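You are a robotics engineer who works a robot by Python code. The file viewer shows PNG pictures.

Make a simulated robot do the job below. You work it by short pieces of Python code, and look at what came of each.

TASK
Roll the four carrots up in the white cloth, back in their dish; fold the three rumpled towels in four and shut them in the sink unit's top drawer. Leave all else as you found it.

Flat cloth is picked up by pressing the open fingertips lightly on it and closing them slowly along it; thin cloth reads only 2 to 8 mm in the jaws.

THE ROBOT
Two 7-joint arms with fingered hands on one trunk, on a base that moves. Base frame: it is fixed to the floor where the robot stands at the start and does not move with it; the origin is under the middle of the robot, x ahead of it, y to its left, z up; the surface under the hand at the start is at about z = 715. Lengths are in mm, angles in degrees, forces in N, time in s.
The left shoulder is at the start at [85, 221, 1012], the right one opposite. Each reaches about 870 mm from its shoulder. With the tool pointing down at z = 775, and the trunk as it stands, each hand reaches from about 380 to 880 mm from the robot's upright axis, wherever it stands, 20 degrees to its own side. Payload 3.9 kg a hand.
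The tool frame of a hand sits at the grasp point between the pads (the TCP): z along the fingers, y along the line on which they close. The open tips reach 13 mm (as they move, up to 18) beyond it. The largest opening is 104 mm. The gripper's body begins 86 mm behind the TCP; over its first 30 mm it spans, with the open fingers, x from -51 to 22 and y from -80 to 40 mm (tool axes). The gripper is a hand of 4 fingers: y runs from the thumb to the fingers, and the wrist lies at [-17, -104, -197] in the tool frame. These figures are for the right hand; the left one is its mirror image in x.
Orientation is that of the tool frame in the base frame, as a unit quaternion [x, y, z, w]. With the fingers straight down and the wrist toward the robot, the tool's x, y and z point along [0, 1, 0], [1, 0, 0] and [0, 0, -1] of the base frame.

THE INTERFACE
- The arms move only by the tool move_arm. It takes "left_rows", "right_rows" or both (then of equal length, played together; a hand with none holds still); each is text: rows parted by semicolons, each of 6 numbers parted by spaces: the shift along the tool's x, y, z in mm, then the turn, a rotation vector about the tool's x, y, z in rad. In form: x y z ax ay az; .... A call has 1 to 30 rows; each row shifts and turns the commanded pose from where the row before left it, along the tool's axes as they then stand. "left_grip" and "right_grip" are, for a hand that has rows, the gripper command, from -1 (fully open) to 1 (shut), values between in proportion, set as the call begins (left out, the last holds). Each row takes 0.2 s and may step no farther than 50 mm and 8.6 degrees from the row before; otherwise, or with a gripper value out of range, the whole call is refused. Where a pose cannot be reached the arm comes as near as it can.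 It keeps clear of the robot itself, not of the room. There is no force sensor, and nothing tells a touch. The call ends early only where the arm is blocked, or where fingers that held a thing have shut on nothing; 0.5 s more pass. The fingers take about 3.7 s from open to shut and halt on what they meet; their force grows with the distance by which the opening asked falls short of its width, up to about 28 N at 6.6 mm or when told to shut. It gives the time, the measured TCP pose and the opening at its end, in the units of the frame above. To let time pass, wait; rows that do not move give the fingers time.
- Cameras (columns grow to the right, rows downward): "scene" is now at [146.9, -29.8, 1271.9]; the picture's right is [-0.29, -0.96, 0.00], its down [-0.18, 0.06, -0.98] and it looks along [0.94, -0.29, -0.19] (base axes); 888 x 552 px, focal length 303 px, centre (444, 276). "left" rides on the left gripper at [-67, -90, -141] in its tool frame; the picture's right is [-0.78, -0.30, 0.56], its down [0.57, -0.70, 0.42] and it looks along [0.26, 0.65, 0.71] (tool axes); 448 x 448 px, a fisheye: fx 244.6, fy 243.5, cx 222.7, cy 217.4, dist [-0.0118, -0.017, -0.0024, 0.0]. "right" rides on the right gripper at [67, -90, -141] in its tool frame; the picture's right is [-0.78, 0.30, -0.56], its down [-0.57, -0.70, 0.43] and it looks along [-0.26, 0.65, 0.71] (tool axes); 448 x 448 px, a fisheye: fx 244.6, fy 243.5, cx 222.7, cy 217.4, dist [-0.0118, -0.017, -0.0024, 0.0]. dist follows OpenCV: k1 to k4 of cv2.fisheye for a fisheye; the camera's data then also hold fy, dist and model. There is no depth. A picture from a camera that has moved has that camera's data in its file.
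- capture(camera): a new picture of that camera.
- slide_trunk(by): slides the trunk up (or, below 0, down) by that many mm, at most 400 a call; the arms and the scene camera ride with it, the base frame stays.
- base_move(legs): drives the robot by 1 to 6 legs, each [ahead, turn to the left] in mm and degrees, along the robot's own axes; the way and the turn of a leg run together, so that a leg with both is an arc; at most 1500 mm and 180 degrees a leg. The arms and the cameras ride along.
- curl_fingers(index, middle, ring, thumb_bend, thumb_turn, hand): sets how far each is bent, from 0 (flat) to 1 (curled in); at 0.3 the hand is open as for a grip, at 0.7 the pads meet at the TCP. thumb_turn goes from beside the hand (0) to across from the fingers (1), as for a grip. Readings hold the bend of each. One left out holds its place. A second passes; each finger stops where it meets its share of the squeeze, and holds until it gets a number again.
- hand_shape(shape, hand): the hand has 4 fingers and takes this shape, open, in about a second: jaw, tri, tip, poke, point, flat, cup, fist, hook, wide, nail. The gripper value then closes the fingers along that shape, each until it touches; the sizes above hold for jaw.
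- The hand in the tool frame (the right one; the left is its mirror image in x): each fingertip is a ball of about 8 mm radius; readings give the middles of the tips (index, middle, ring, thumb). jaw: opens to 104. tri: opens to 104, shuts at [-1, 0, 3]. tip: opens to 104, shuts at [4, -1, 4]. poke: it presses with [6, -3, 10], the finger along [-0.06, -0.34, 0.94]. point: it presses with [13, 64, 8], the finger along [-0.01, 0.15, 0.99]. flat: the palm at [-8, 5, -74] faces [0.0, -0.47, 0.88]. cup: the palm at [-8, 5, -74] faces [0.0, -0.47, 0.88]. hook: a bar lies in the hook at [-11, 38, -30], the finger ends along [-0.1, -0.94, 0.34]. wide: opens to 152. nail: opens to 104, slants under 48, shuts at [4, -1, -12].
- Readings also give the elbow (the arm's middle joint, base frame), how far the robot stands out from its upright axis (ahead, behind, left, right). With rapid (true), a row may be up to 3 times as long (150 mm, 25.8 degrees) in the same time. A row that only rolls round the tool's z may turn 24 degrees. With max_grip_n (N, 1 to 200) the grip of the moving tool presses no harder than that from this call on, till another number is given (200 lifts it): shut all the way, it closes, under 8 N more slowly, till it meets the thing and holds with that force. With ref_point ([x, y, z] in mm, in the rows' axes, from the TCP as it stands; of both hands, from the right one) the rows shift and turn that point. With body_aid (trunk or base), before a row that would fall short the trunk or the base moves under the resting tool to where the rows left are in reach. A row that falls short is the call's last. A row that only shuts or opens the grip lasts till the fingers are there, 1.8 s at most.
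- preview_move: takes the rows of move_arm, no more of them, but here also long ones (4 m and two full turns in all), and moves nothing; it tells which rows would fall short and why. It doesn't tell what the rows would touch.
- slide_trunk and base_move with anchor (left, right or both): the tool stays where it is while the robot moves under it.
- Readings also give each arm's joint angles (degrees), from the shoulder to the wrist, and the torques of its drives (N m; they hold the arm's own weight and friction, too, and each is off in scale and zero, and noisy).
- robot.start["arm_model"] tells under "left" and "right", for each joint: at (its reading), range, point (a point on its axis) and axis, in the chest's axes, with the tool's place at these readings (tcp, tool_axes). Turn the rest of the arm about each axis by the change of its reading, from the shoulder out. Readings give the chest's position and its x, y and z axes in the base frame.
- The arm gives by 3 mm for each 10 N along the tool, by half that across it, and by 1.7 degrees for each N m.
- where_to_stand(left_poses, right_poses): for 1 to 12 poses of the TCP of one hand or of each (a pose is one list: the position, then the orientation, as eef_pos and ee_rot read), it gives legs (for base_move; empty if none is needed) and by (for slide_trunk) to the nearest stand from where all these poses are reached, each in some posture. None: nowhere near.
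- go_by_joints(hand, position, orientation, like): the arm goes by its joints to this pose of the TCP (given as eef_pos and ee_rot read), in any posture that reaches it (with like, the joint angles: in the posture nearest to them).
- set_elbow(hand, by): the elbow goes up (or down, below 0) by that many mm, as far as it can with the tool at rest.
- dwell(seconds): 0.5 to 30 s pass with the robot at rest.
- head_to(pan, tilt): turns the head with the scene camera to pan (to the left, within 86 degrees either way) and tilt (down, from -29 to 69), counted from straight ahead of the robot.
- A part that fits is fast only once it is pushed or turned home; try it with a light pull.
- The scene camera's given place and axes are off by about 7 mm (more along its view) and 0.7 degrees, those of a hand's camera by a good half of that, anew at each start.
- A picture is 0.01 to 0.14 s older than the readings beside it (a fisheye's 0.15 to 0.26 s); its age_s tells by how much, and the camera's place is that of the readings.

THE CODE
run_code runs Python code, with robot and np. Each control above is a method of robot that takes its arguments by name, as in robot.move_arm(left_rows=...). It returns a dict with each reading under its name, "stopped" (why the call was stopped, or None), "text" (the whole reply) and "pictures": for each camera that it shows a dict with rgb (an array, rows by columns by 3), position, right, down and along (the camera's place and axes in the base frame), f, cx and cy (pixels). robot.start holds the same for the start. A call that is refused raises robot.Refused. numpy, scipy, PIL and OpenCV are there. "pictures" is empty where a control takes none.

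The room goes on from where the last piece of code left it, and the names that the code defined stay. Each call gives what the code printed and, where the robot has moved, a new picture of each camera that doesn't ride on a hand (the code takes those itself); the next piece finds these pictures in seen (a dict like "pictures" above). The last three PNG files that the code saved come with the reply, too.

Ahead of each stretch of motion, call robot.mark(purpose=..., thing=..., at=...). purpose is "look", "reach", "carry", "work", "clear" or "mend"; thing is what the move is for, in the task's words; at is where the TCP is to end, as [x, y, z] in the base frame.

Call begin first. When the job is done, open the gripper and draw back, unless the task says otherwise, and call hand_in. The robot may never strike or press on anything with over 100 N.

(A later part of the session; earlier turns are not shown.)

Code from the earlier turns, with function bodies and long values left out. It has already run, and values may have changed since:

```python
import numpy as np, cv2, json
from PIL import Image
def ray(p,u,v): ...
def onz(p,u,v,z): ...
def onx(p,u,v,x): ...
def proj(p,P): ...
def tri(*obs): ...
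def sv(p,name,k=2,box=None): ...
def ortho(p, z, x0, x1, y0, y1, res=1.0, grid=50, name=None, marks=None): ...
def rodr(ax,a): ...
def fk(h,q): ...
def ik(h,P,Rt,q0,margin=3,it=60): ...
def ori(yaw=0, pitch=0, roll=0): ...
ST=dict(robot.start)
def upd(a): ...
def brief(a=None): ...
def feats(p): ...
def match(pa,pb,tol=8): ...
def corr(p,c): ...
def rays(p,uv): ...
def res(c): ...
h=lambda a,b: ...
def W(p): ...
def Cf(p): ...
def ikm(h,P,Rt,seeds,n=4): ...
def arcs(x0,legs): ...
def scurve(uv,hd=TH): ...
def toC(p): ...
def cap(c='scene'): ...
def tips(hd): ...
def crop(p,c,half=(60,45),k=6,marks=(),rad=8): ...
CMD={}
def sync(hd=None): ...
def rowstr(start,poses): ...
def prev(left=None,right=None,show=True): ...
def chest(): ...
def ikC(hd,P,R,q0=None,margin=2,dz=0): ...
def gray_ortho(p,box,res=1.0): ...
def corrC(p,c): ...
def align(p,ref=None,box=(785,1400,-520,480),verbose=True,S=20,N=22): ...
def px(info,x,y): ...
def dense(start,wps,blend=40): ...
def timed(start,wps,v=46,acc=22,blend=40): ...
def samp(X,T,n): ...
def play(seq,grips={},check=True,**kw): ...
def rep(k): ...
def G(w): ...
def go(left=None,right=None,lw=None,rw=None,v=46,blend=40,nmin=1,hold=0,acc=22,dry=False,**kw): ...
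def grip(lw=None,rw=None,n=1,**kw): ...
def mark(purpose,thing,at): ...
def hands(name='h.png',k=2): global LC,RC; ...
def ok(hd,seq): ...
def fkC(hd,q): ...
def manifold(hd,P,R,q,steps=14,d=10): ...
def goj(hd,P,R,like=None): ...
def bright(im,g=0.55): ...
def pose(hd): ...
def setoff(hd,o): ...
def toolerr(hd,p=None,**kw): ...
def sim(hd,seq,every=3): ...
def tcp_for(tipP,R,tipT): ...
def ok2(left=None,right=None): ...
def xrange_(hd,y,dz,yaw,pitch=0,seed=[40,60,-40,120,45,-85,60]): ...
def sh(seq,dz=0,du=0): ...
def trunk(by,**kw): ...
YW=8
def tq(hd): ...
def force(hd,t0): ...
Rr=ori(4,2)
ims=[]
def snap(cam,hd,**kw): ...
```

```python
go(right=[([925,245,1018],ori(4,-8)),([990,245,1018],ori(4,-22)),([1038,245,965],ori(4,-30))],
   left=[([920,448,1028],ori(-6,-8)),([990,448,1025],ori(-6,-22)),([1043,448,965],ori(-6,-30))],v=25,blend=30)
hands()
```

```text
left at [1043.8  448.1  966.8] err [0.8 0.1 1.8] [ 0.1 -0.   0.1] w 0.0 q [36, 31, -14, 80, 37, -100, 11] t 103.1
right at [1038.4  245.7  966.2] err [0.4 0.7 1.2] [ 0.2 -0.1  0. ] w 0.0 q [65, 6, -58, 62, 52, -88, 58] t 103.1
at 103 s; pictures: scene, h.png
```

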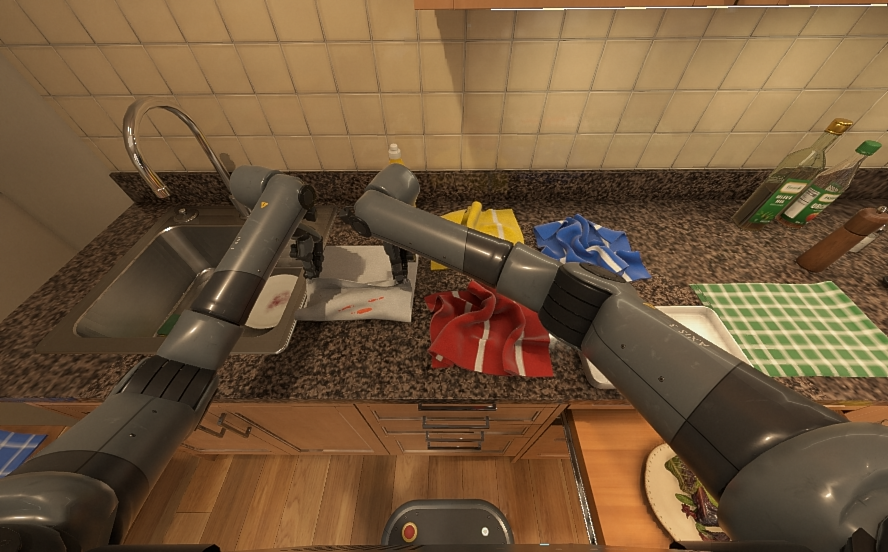

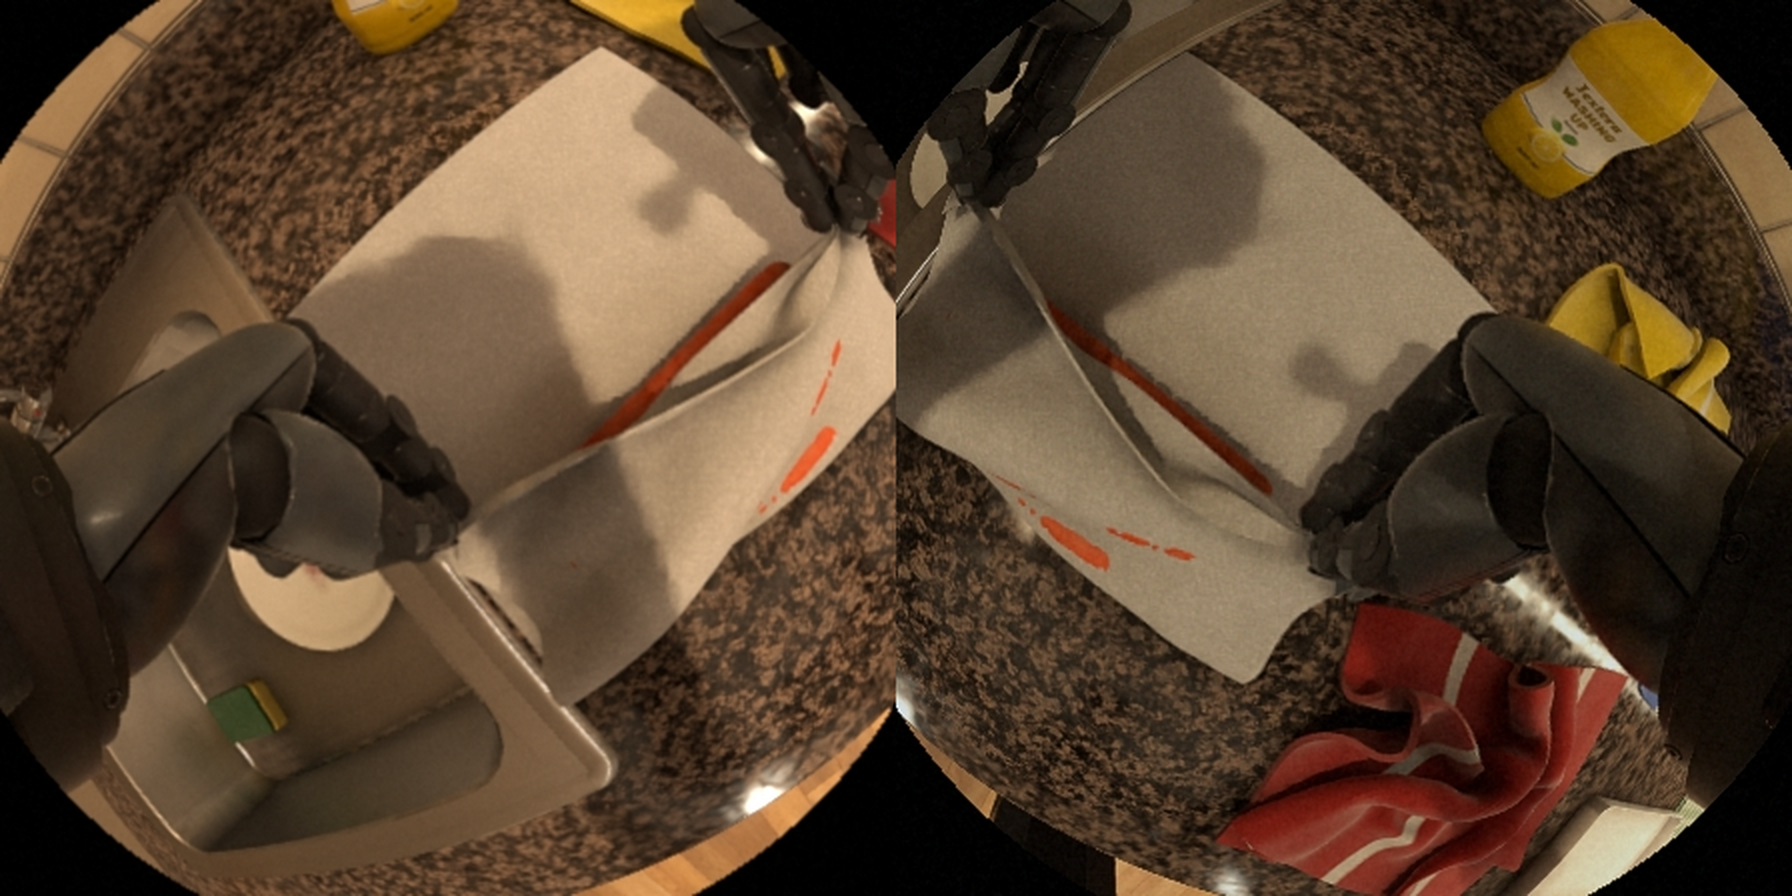

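```python
C=cap()
dr,RA=toolerr('right',RC); dl,LA=toolerr('left',LC,box=(785,1400,-100,900))
print('right kink',tri((LA,*h(808,332)),(RA,*h(1178-896,497))))
print('carrot far head',tri((LA,*h(782,265)),(RA,*h(1269-896,489))))
print('fold right end',onz(RA,*h(1255-896,682),915),'fold left end',onz(LA,*h(562,702),915))
a=ortho(C,935,900,1230,180,520,0.55,25); b=ortho(LA,935,900,1230,180,520,0.55,25); c=ortho(RA,935,900,1230,180,520,0.55,25); Image.fromarray(np.hstack([a,b,c])).save('o.png')
```

```text
n 133 med 0.08 c [ 0.33 -0.93 -0.02  0.74  0.42  1.04]
right camera says TCP shift [3.4 1.4 0.9] OFF [3.5 1.5 1.5]
n 147 med 0.07 c [-0.85  0.56  0.22 -7.2   1.67 -2.37]
left camera says TCP shift [-9.1 -0.8 -3.4] OFF [-9.  0. -3.]
right kink (array([1011.3,  298.8,  965.7]), [0.7, 0.7])
carrot far head (array([1035.5,  268.5,  931.7]), [0.4, 0.4])
fold right end [955.67486297 213.31827466 915.        ] fold left end [942.56887143 477.07459432 915.        ]
at 103 s; pictures: o.png
```

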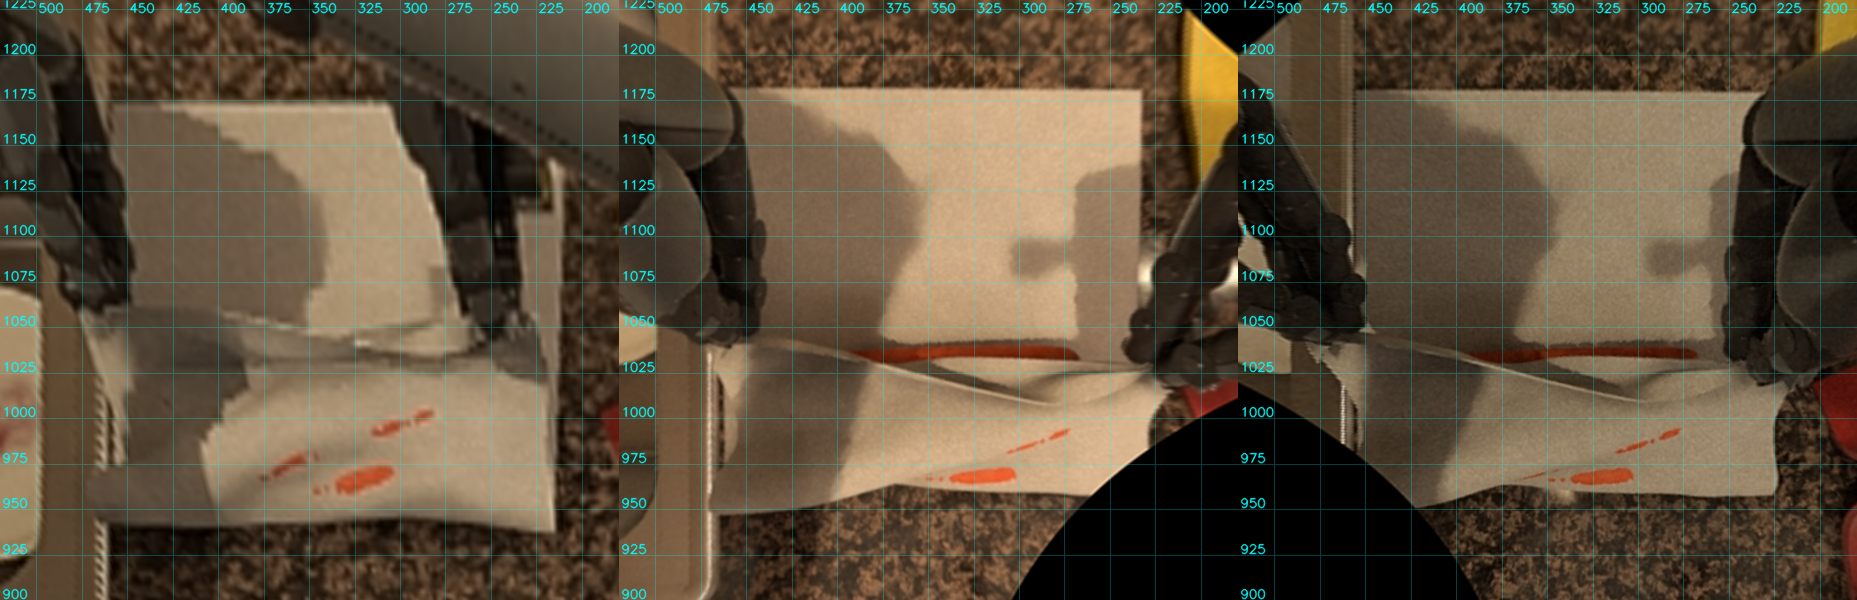

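```python
go(right=[([1052,243,948],ori(4,-30)),([1055,243,933],ori(4,-30))],left=[([1060,450,948],ori(-6,-30)),([1062,450,933],ori(-6,-30))],v=12,blend=8)
hands('h0.png')
```

```text
left at [1063.4  449.8  935.1] err [ 1.4 -0.2  2.1] [ 0.2 -0.1  0.2] w 0.0 q [38, 30, -17, 70, 36, -94, 9] t 104.7
right at [1055.2  243.1  934.8] err [0.2 0.1 1.8] [ 0.2 -0.2 -0.1] w 0.0 q [66, 2, -59, 51, 52, -82, 53] t 104.7
at 105 s; pictures: scene, h0.png
```

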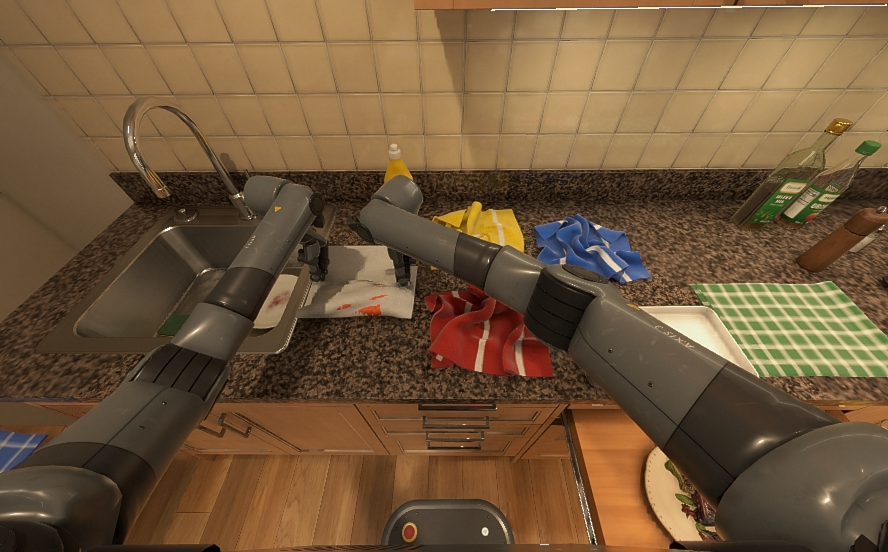

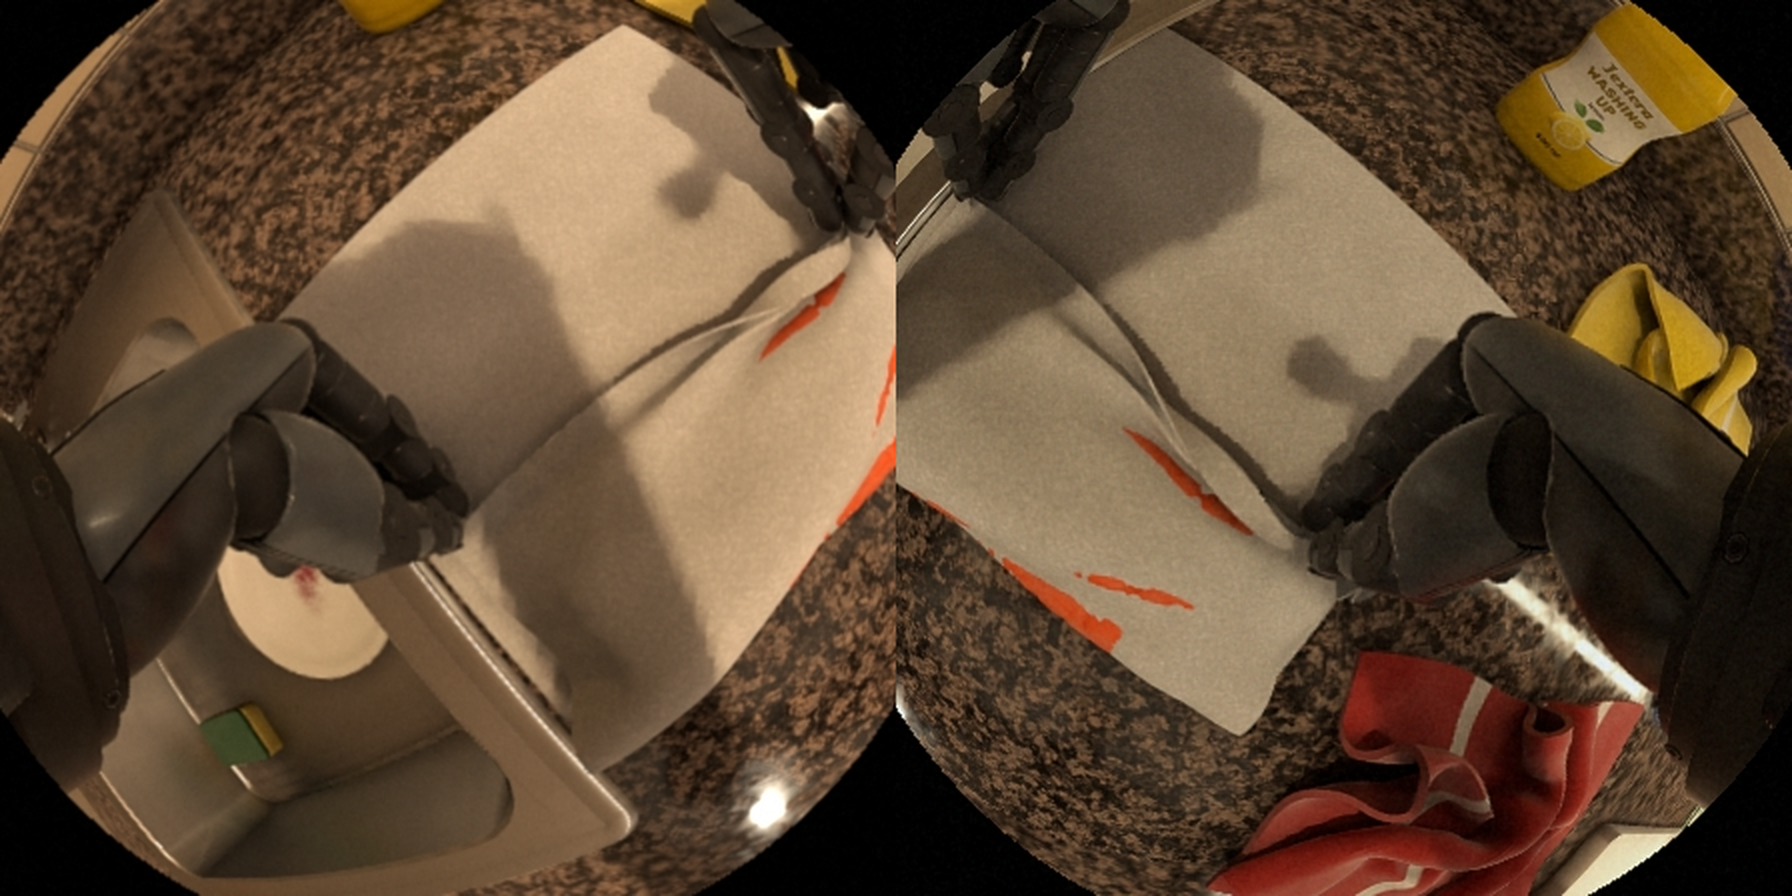

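```python
mark('clear','white cloth',[1030,260,1020])
grip(lw=26,rw=26)
go(right=[([1070,240,960],ori(4,-25)),([1050,243,1015],ori(4,-12))],left=[([1075,452,960],ori(-6,-25)),([1050,450,1015],ori(-6,-12))],v=25,blend=15)
hands()
```

```text
left at [1063.3  449.7  935.4] err [ 1.3 -0.3  2.4] [ 0.2 -0.3  0.2] w 26.9 q [38, 30, -17, 70, 36, -94, 9] t 106.6
right at [1055.4  242.7  934.7] err [ 0.4 -0.3  1.7] [ 0.2 -0.2 -0.1] w 27.2 q [66, 2, -59, 51, 52, -82, 53] t 106.6
left at [1050.4  449.3 1017.5] err [ 0.4 -0.7  2.5] [-0.2 -0.2 -0.1] w 24.4 q [26, 33, -7, 98, 34, -93, 12] t 108.3
right at [1050.2  242.3 1016.8] err [ 0.2 -0.7  1.8] [ 0.1 -0.1 -0.1] w 27.2 q [62, 15, -60, 83, 38, -88, 68] t 108.3
at 108 s; pictures: scene, h.png
```

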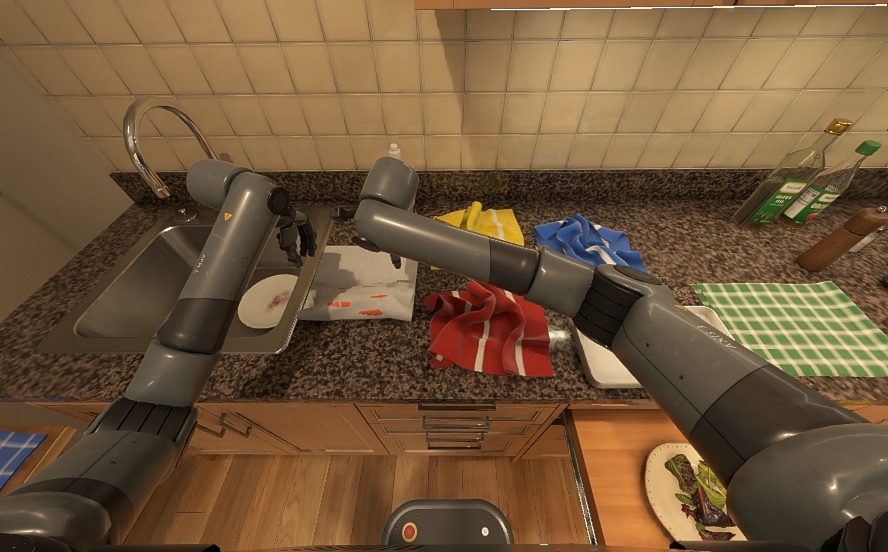

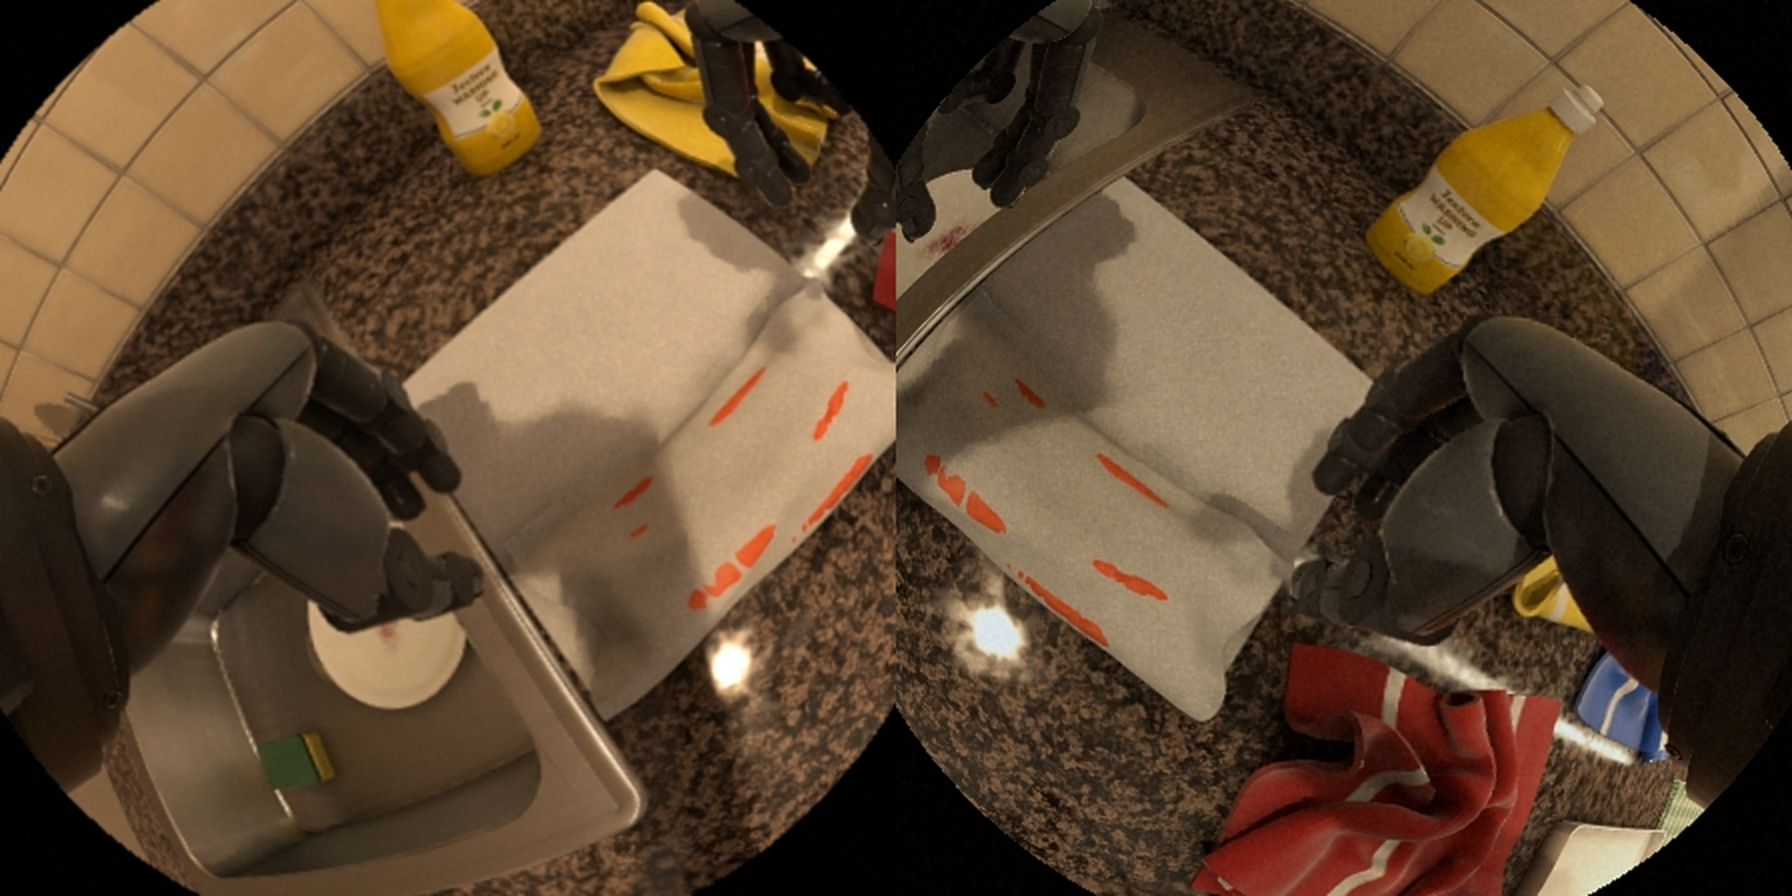

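```python
C=cap()
dr,RA=toolerr('right',RC); dl,LA=toolerr('left',LC,box=(785,1400,-100,900))
def enh(im):
    lab=cv2.cvtColor(im,cv2.COLOR_RGB2LAB); lab[...,0]=cv2.createCLAHE(2.5,(4,4)).apply(lab[...,0]); return cv2.cvtColor(lab,cv2.COLOR_LAB2RGB)
b=ortho(LA,912,900,1230,180,520,0.4,25); c=ortho(RA,912,900,1230,180,520,0.4,25); Image.fromarray(enh(np.hstack([b,c]))).save('o.png')
for nm,o in {'far head':((LA,*h(740,395)),(RA,*h(1133-896,480))),'tail':((LA,*h(832,410)),(RA,*h(1130-896,580))),'head4':((LA,*h(757,545)),(RA,*h(985-896,513))),'head2':((LA,*h(633,492)),(RA,*h(1029-896,394)))}.items(): print(nm,tri(*o))
```

```text
n 140 med 0.07 c [ 0.38 -1.09 -0.01  0.43 -0.4   0.28]
right camera says TCP shift [3.4 0.6 1.1] OFF [3.5 1.5 1.5]
n 112 med 0.07 c [-0.53  0.49  0.13 -6.93  1.51 -2.72]
left camera says TCP shift [-8.4  0.2 -3.8] OFF [-9.  0. -3.]
far head (array([1036.1,  315.4,  935.9]), [0.4, 0.4])
tail (array([995.3, 289.2, 949.7]), [0.2, 0.2])
head4 (array([976.1, 359.9, 949.2]), [0.2, 0.2])
head2 (array([1037.6,  388.9,  924.2]), [0.3, 0.3])
at 108 s; pictures: o.png
```

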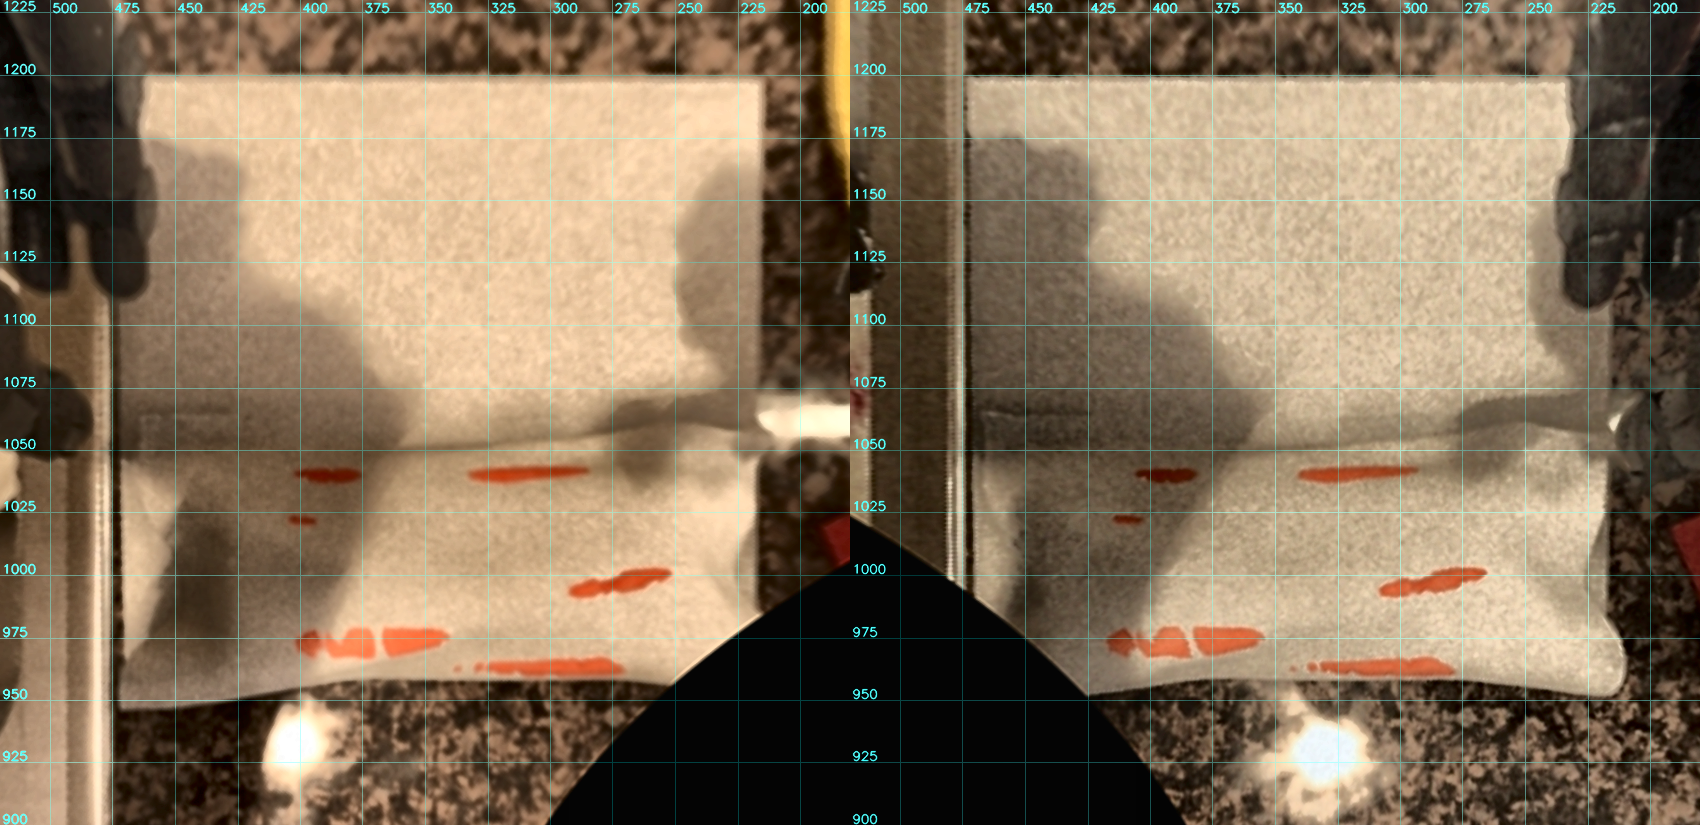

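```python
setoff('left',[-8.6,0,-3.6]); setoff('right',[3.4,1,1.1])
mark('reach','white cloth, far edge',[1157,246,919])
Rr=ori(0,1); Rl=ori(0,1)
go(right=[([1157,246,975],Rr),([1157,246,934],Rr)],left=[([1157,446,975],Rl),([1157,446,934],Rl)],lw=64,rw=64,blend=20,hold=1)
hands('h0.png',1.5)
dr,RA=toolerr('right',RC); dl,LA=toolerr('left',LC,box=(785,1400,-100,900))
print('edge',[onz(RA,*proj(RA,[1203,v,909]),909).round() for v in (300,)],tips('left').round(),tips('right').round())
b=ortho(LA,909,1050,1300,180,520,0.4,25); c=ortho(RA,909,1050,1300,180,520,0.4,25); Image.fromarray(np.hstack([b,c])).save('o.png')
```

```text
left at [1157.9  445.6  936.7] err [ 0.9 -0.4  2.7] [-0.1  0.   0.1] w 65.1 q [33, 26, -14, 73, 23, -63, 15] t 110.1
right at [1157.5  245.6  935.7] err [ 0.5 -0.4  1.7] [-0.1  0.  -0.2] w 63.0 q [65, 2, -68, 48, 26, -61, 70] t 110.1
n 75 med 0.08 c [ 0.26 -0.89  0.16  2.92  0.65  0.97]
right camera says TCP shift [5.3 1.5 2.1] OFF [3.4 1.  1.1]
n 76 med 0.1 c [-0.68  0.65  0.28 -6.46  1.63 -5.28]
left camera says TCP shift [-8.3  0.4 -7.1] OFF [-8.6  0.  -3.6]
edge [array([1203.,  300.,  909.])] [[1197.  436.  933.]
 [1198.  456.  934.]
 [1150.  476.  990.]
 [1118.  446.  933.]] [[1196.  255.  933.]
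 [1197.  234.  932.]
 [1149.  215.  990.]
 [1117.  245.  932.]]
at 110 s; pictures: scene, h0.png, o.png
```

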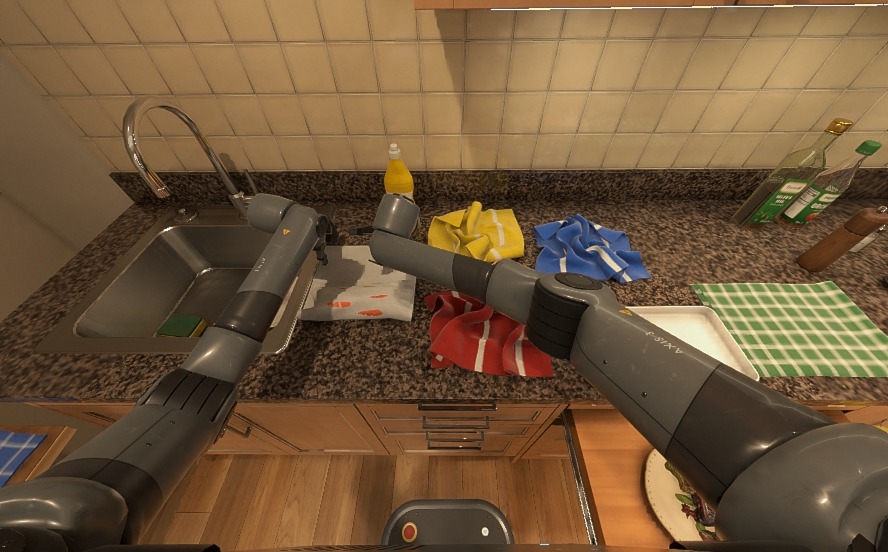

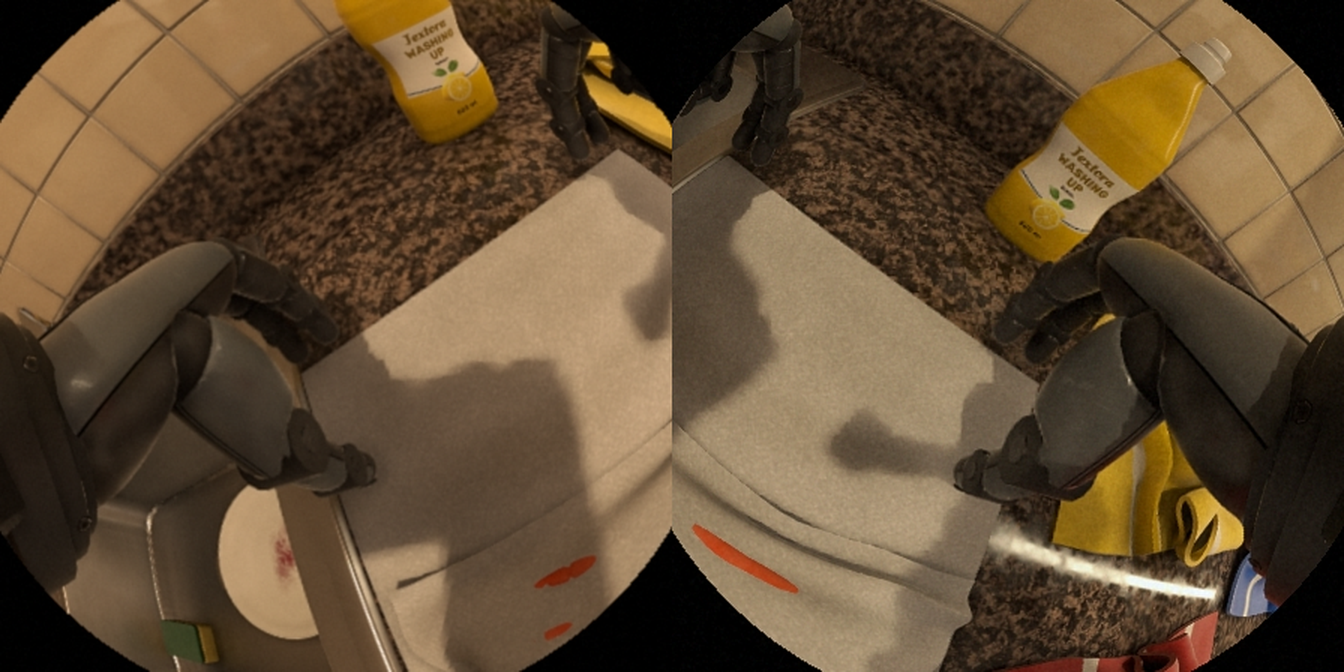

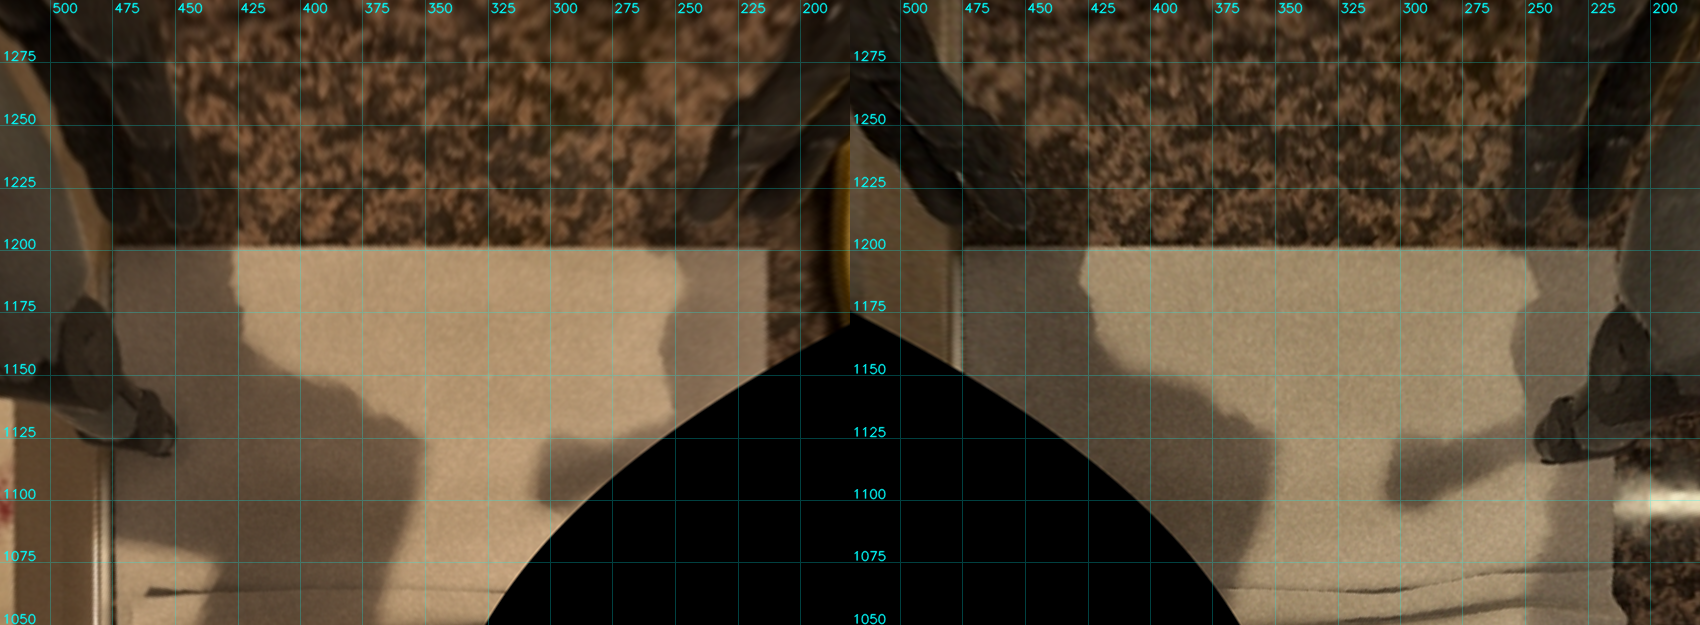

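```python
def resync(*hs):
    for k in hs or ('left','right'): CMD[k]=(pose(k)[0],CMD[k][1])
setoff('left',[-8.3,0.4,-6.5]); setoff('right',[5.3,1.5,2.1]); resync()
go(right=[([1154,246,918.8],Rr,0.3)],left=[([1154,446,918.8],Rl,0.3)])
ims=[]; snap('left','right'); snap('right','left')
e=[pose(k)[0][2]-CMD[k][0][2] for k in('left','right')]; print(e)
if min(e)>1.0:
    grip(lw=0,rw=0,n=14,max_grip_n=6)
    print(ST['left_fingertips'],ST['right_fingertips'])
snap('left','right'); snap('right','left')
Image.fromarray(np.vstack([np.hstack(ims[:2]),np.hstack(ims[2:])])).save('a.png')
```

```text
left at [1154.4  446.1  922.2] err [0.4 0.1 3.4] [-0.  -0.2 -0. ] w 65.0 q [32, 26, -14, 73, 23, -61, 15] t 111.1
right at [1153.4  245.7  919.9] err [-0.6 -0.3  1.1] [ 0.   0.  -0.2] w 62.9 q [64, 2, -71, 47, 27, -59, 72] t 111.1
[np.float64(3.400000000000091), np.float64(1.0999999999997954)]
left at [1153.   445.8  922.6] err [-1.  -0.2  3.8] [-0.1  0.  -0. ] w 0.0 q [32, 26, -14, 73, 23, -61, 15] t 117.7
right at [1153.9  246.5  919.7] err [-0.1  0.5  0.9] [-0.1 -0.1 -0.2] w 0.0 q [64, 2, -71, 46, 27, -59, 72] t 117.7
[[-7.4, 2.6, 3.8], [10.4, 1.3, 2.8], [30.0, -4.7, -63.7], [-0.4, -14.9, 3.3]] [[6.6, 4.1, 4.5], [-11.4, 0.5, 3.5], [-30.1, -4.8, -64.5], [0.3, -5.4, 4.1]]
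at 118 s; pictures: scene, a.png
```

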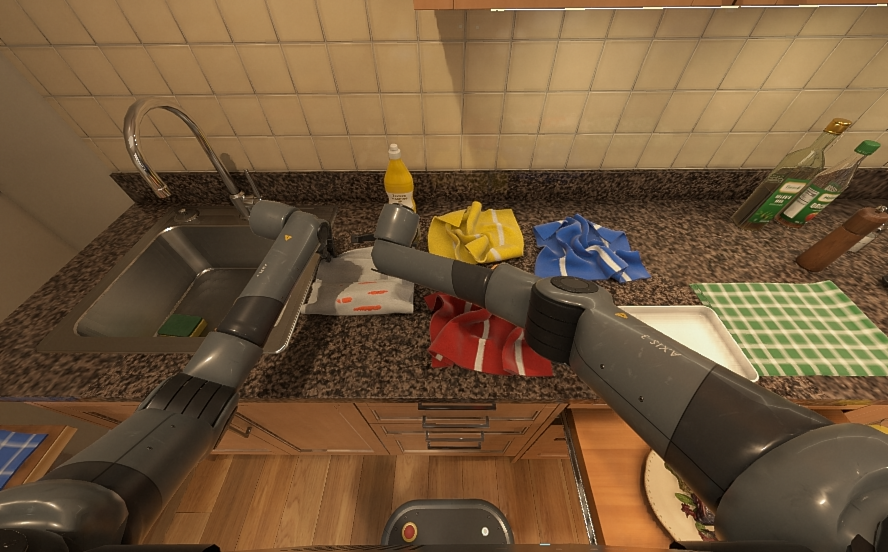

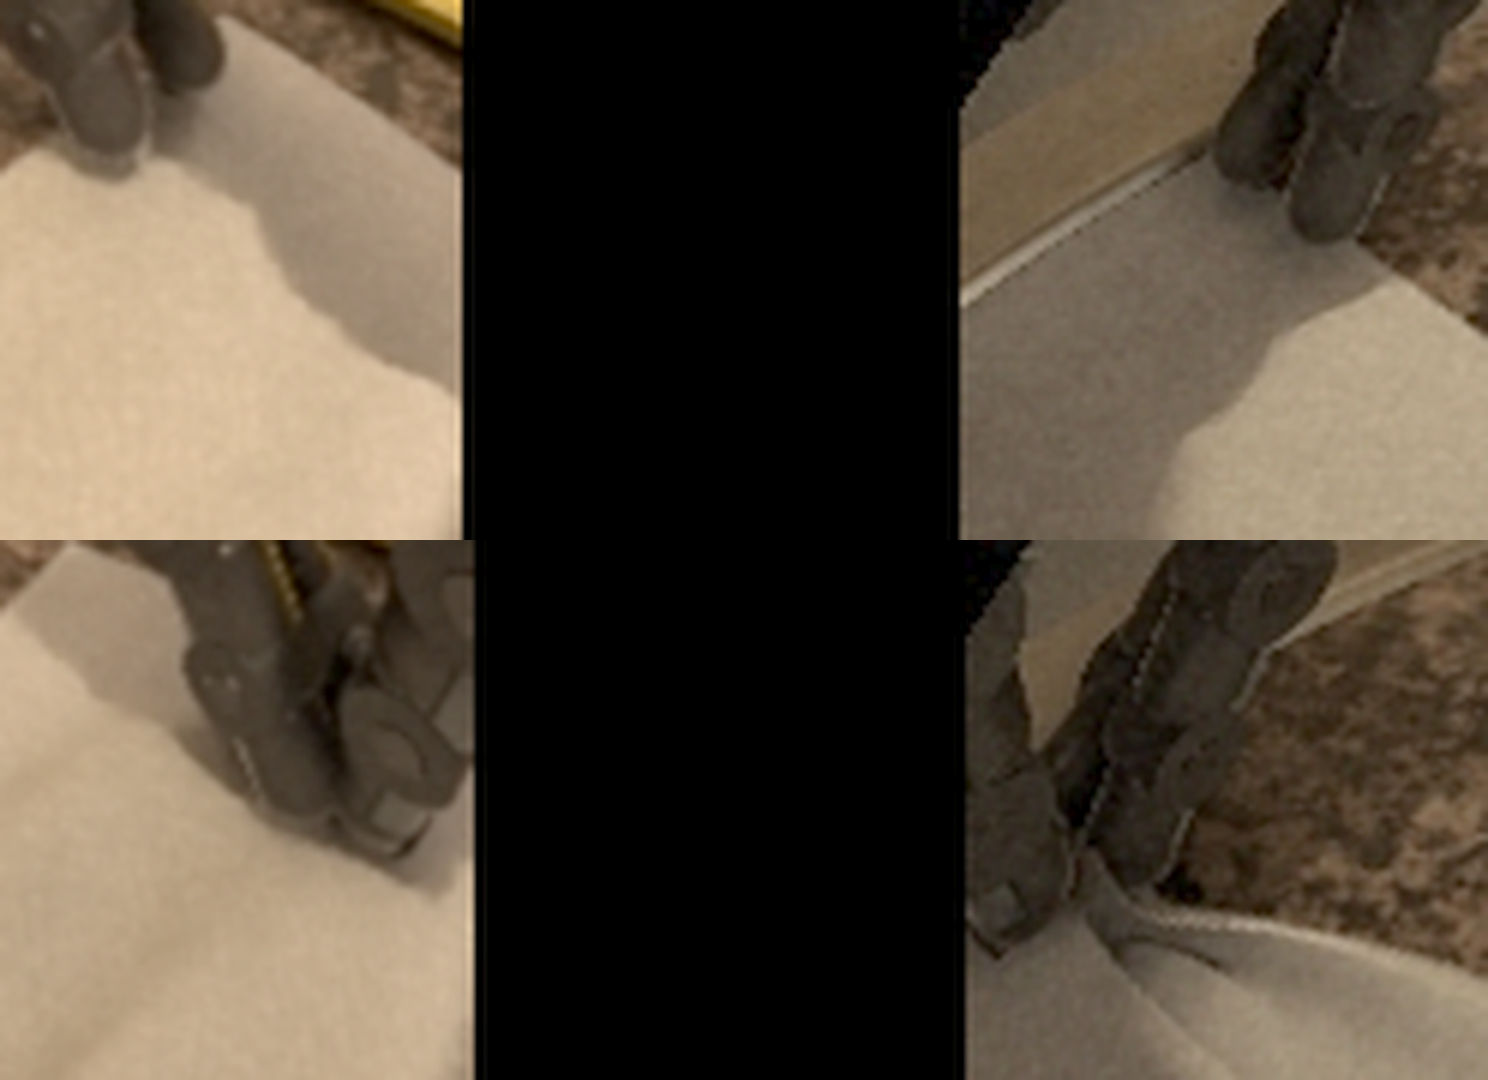

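```python
mark('mend','white cloth, far right corner',[1154,246,917])
Rr=ori(0,-0.5)
go(right=[([1154,246,928],Rr)],rw=64,hold=10,max_grip_n=200)
hands()
b=ortho(corrC(LC,[-0.68,0.65,0.28,-6.46,1.63,-5.28]),909,1050,1300,180,520,0.4,25); c=ortho(corrC(RC,[0.26,-0.89,0.16,2.92,0.65,0.97]),909,1050,1300,180,520,0.4,25); Image.fromarray(np.hstack([b,c])).save('o.png')
```

```text
right at [1153.8  245.6  927.9] err [-0.2 -0.4 -0.1] [-0.1 -0.3 -0.2] w 63.6 q [65, 2, -70, 47, 28, -60, 70] t 120.3
at 120 s; pictures: scene, h.png, o.png
```

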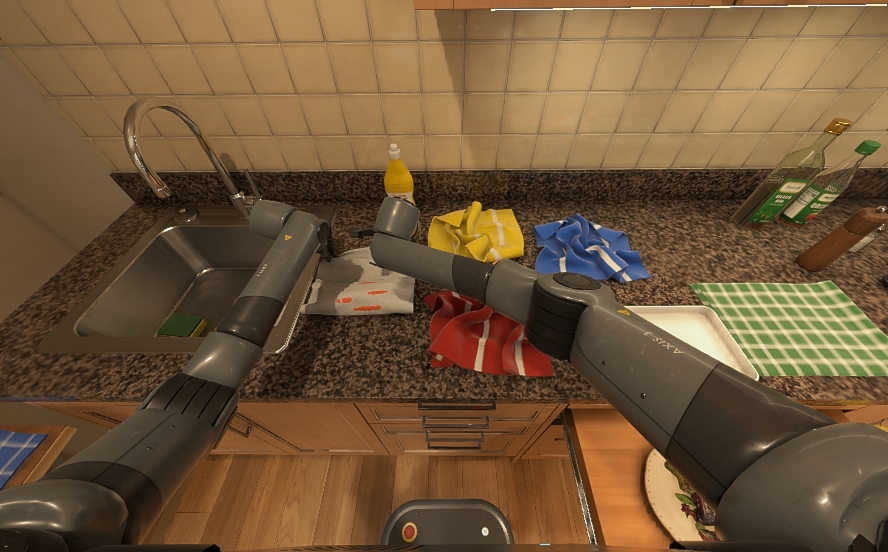

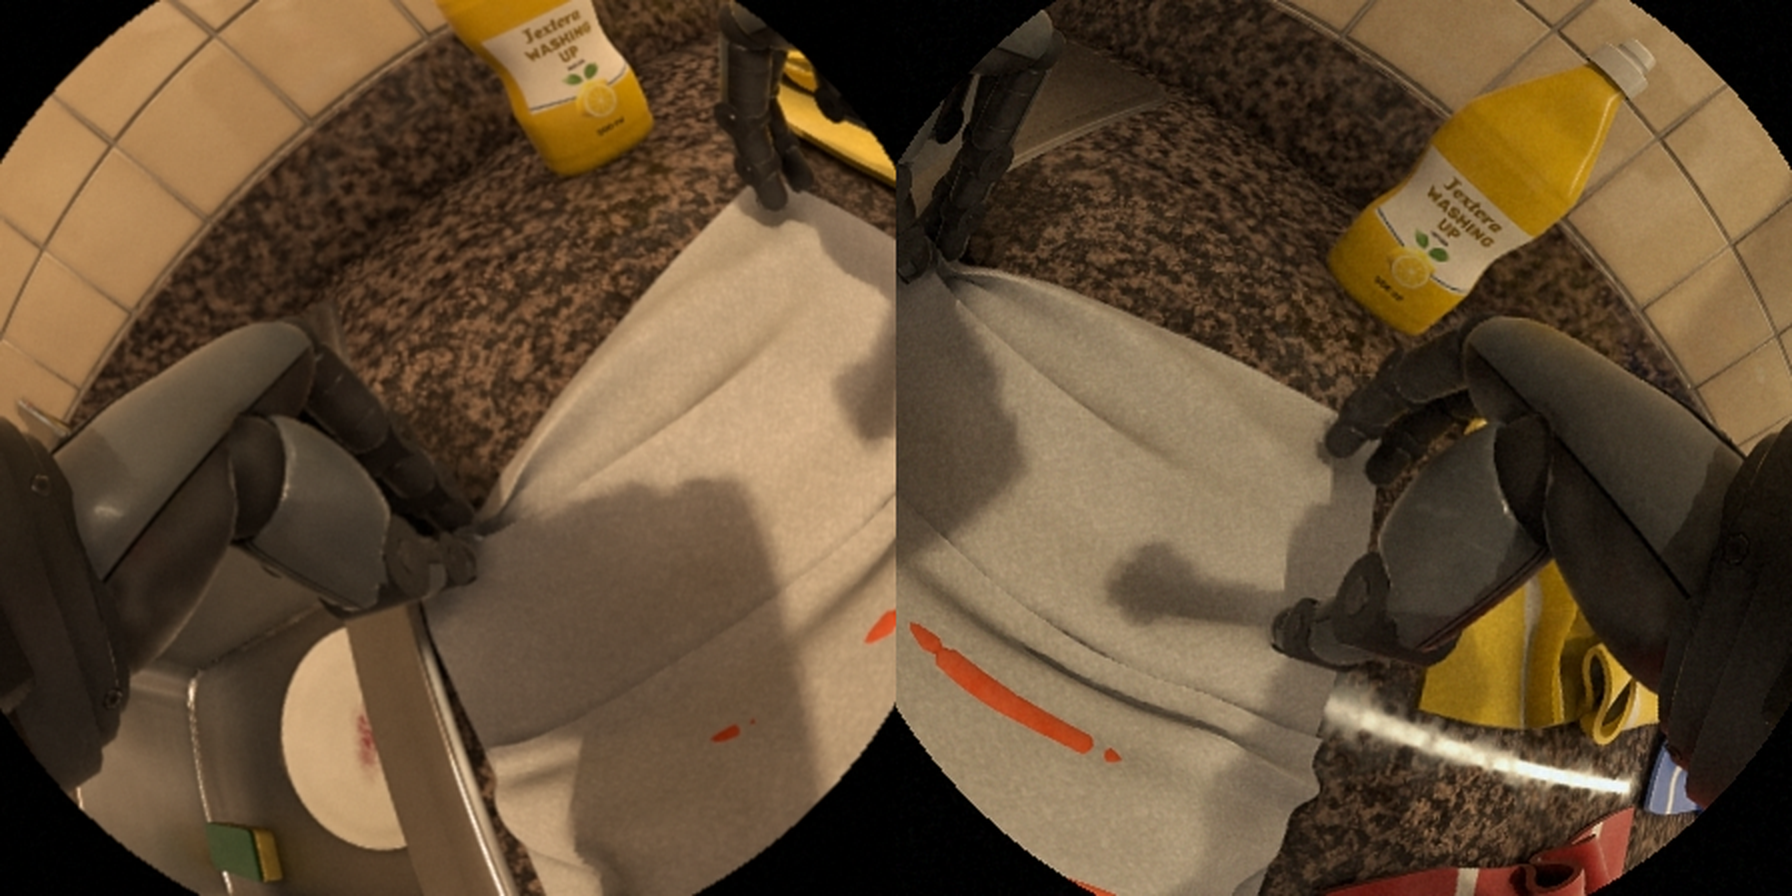

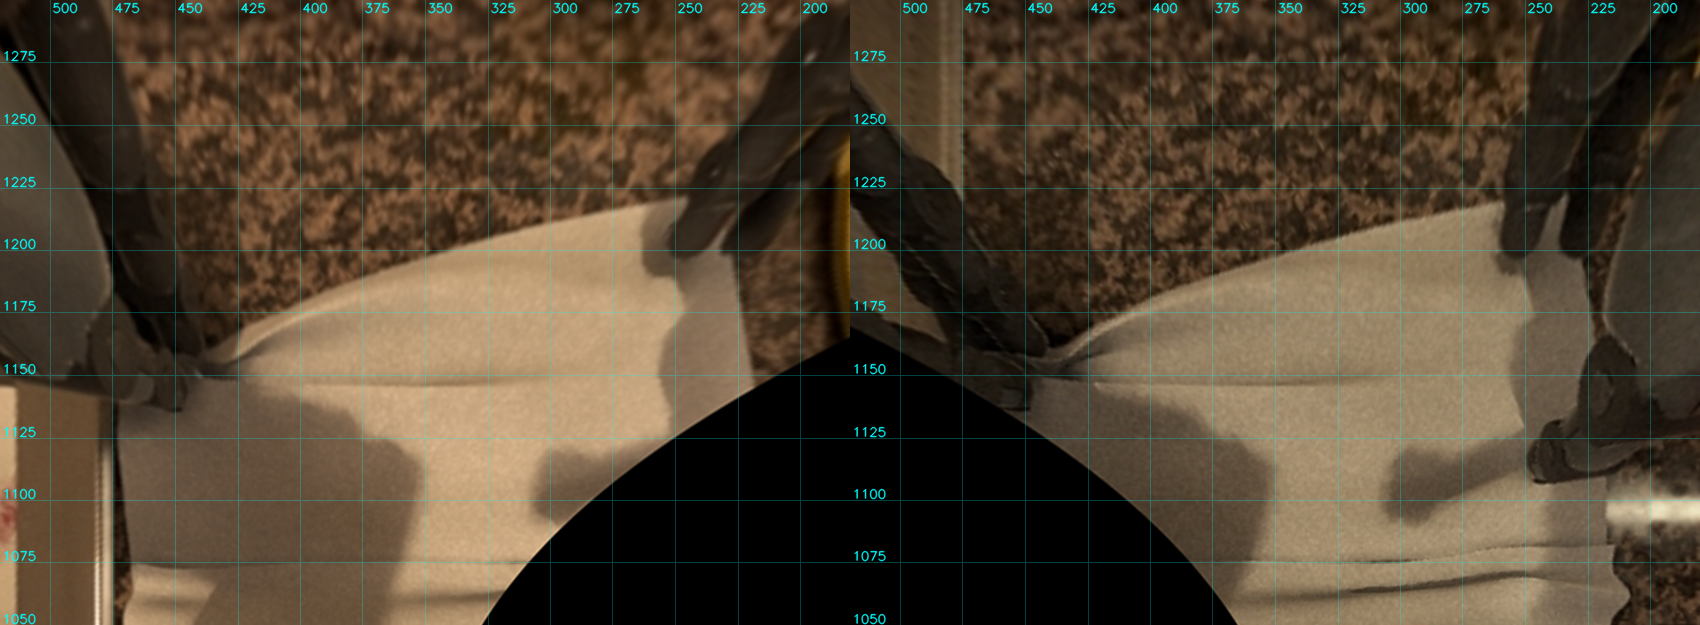

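```python
resync('right')
print(ok2(None,[([1172,260,916],Rr)]))
go(right=[([1171,259,927],Rr),([1171,259,916.8],Rr,0.3)],blend=3)
ims=[]; snap('left','right')
grip(rw=0,n=8,max_grip_n=7)
snap('left','right'); print(ST['right_fingertips'])
Image.fromarray(np.hstack(ims)).save('a.png')
```

```text
OK
right at [1171.2  260.3  919.2] err [0.2 1.3 2.4] [-0.  -0.3 -0.2] w 63.8 q [73, -10, -78, 22, 42, -50, 66] t 121.5
right at [1170.7  261.5  920.2] err [-0.3  2.5  3.4] [ 0.2 -0.3 -0.2] w 0.0 q [73, -10, -78, 22, 42, -50, 66] t 125.8
[[7.5, 1.1, 3.8], [-10.8, 1.5, 3.9], [-29.8, -4.8, -63.3], [-0.2, -14.6, 3.7]]
at 126 s; pictures: scene, a.png
```

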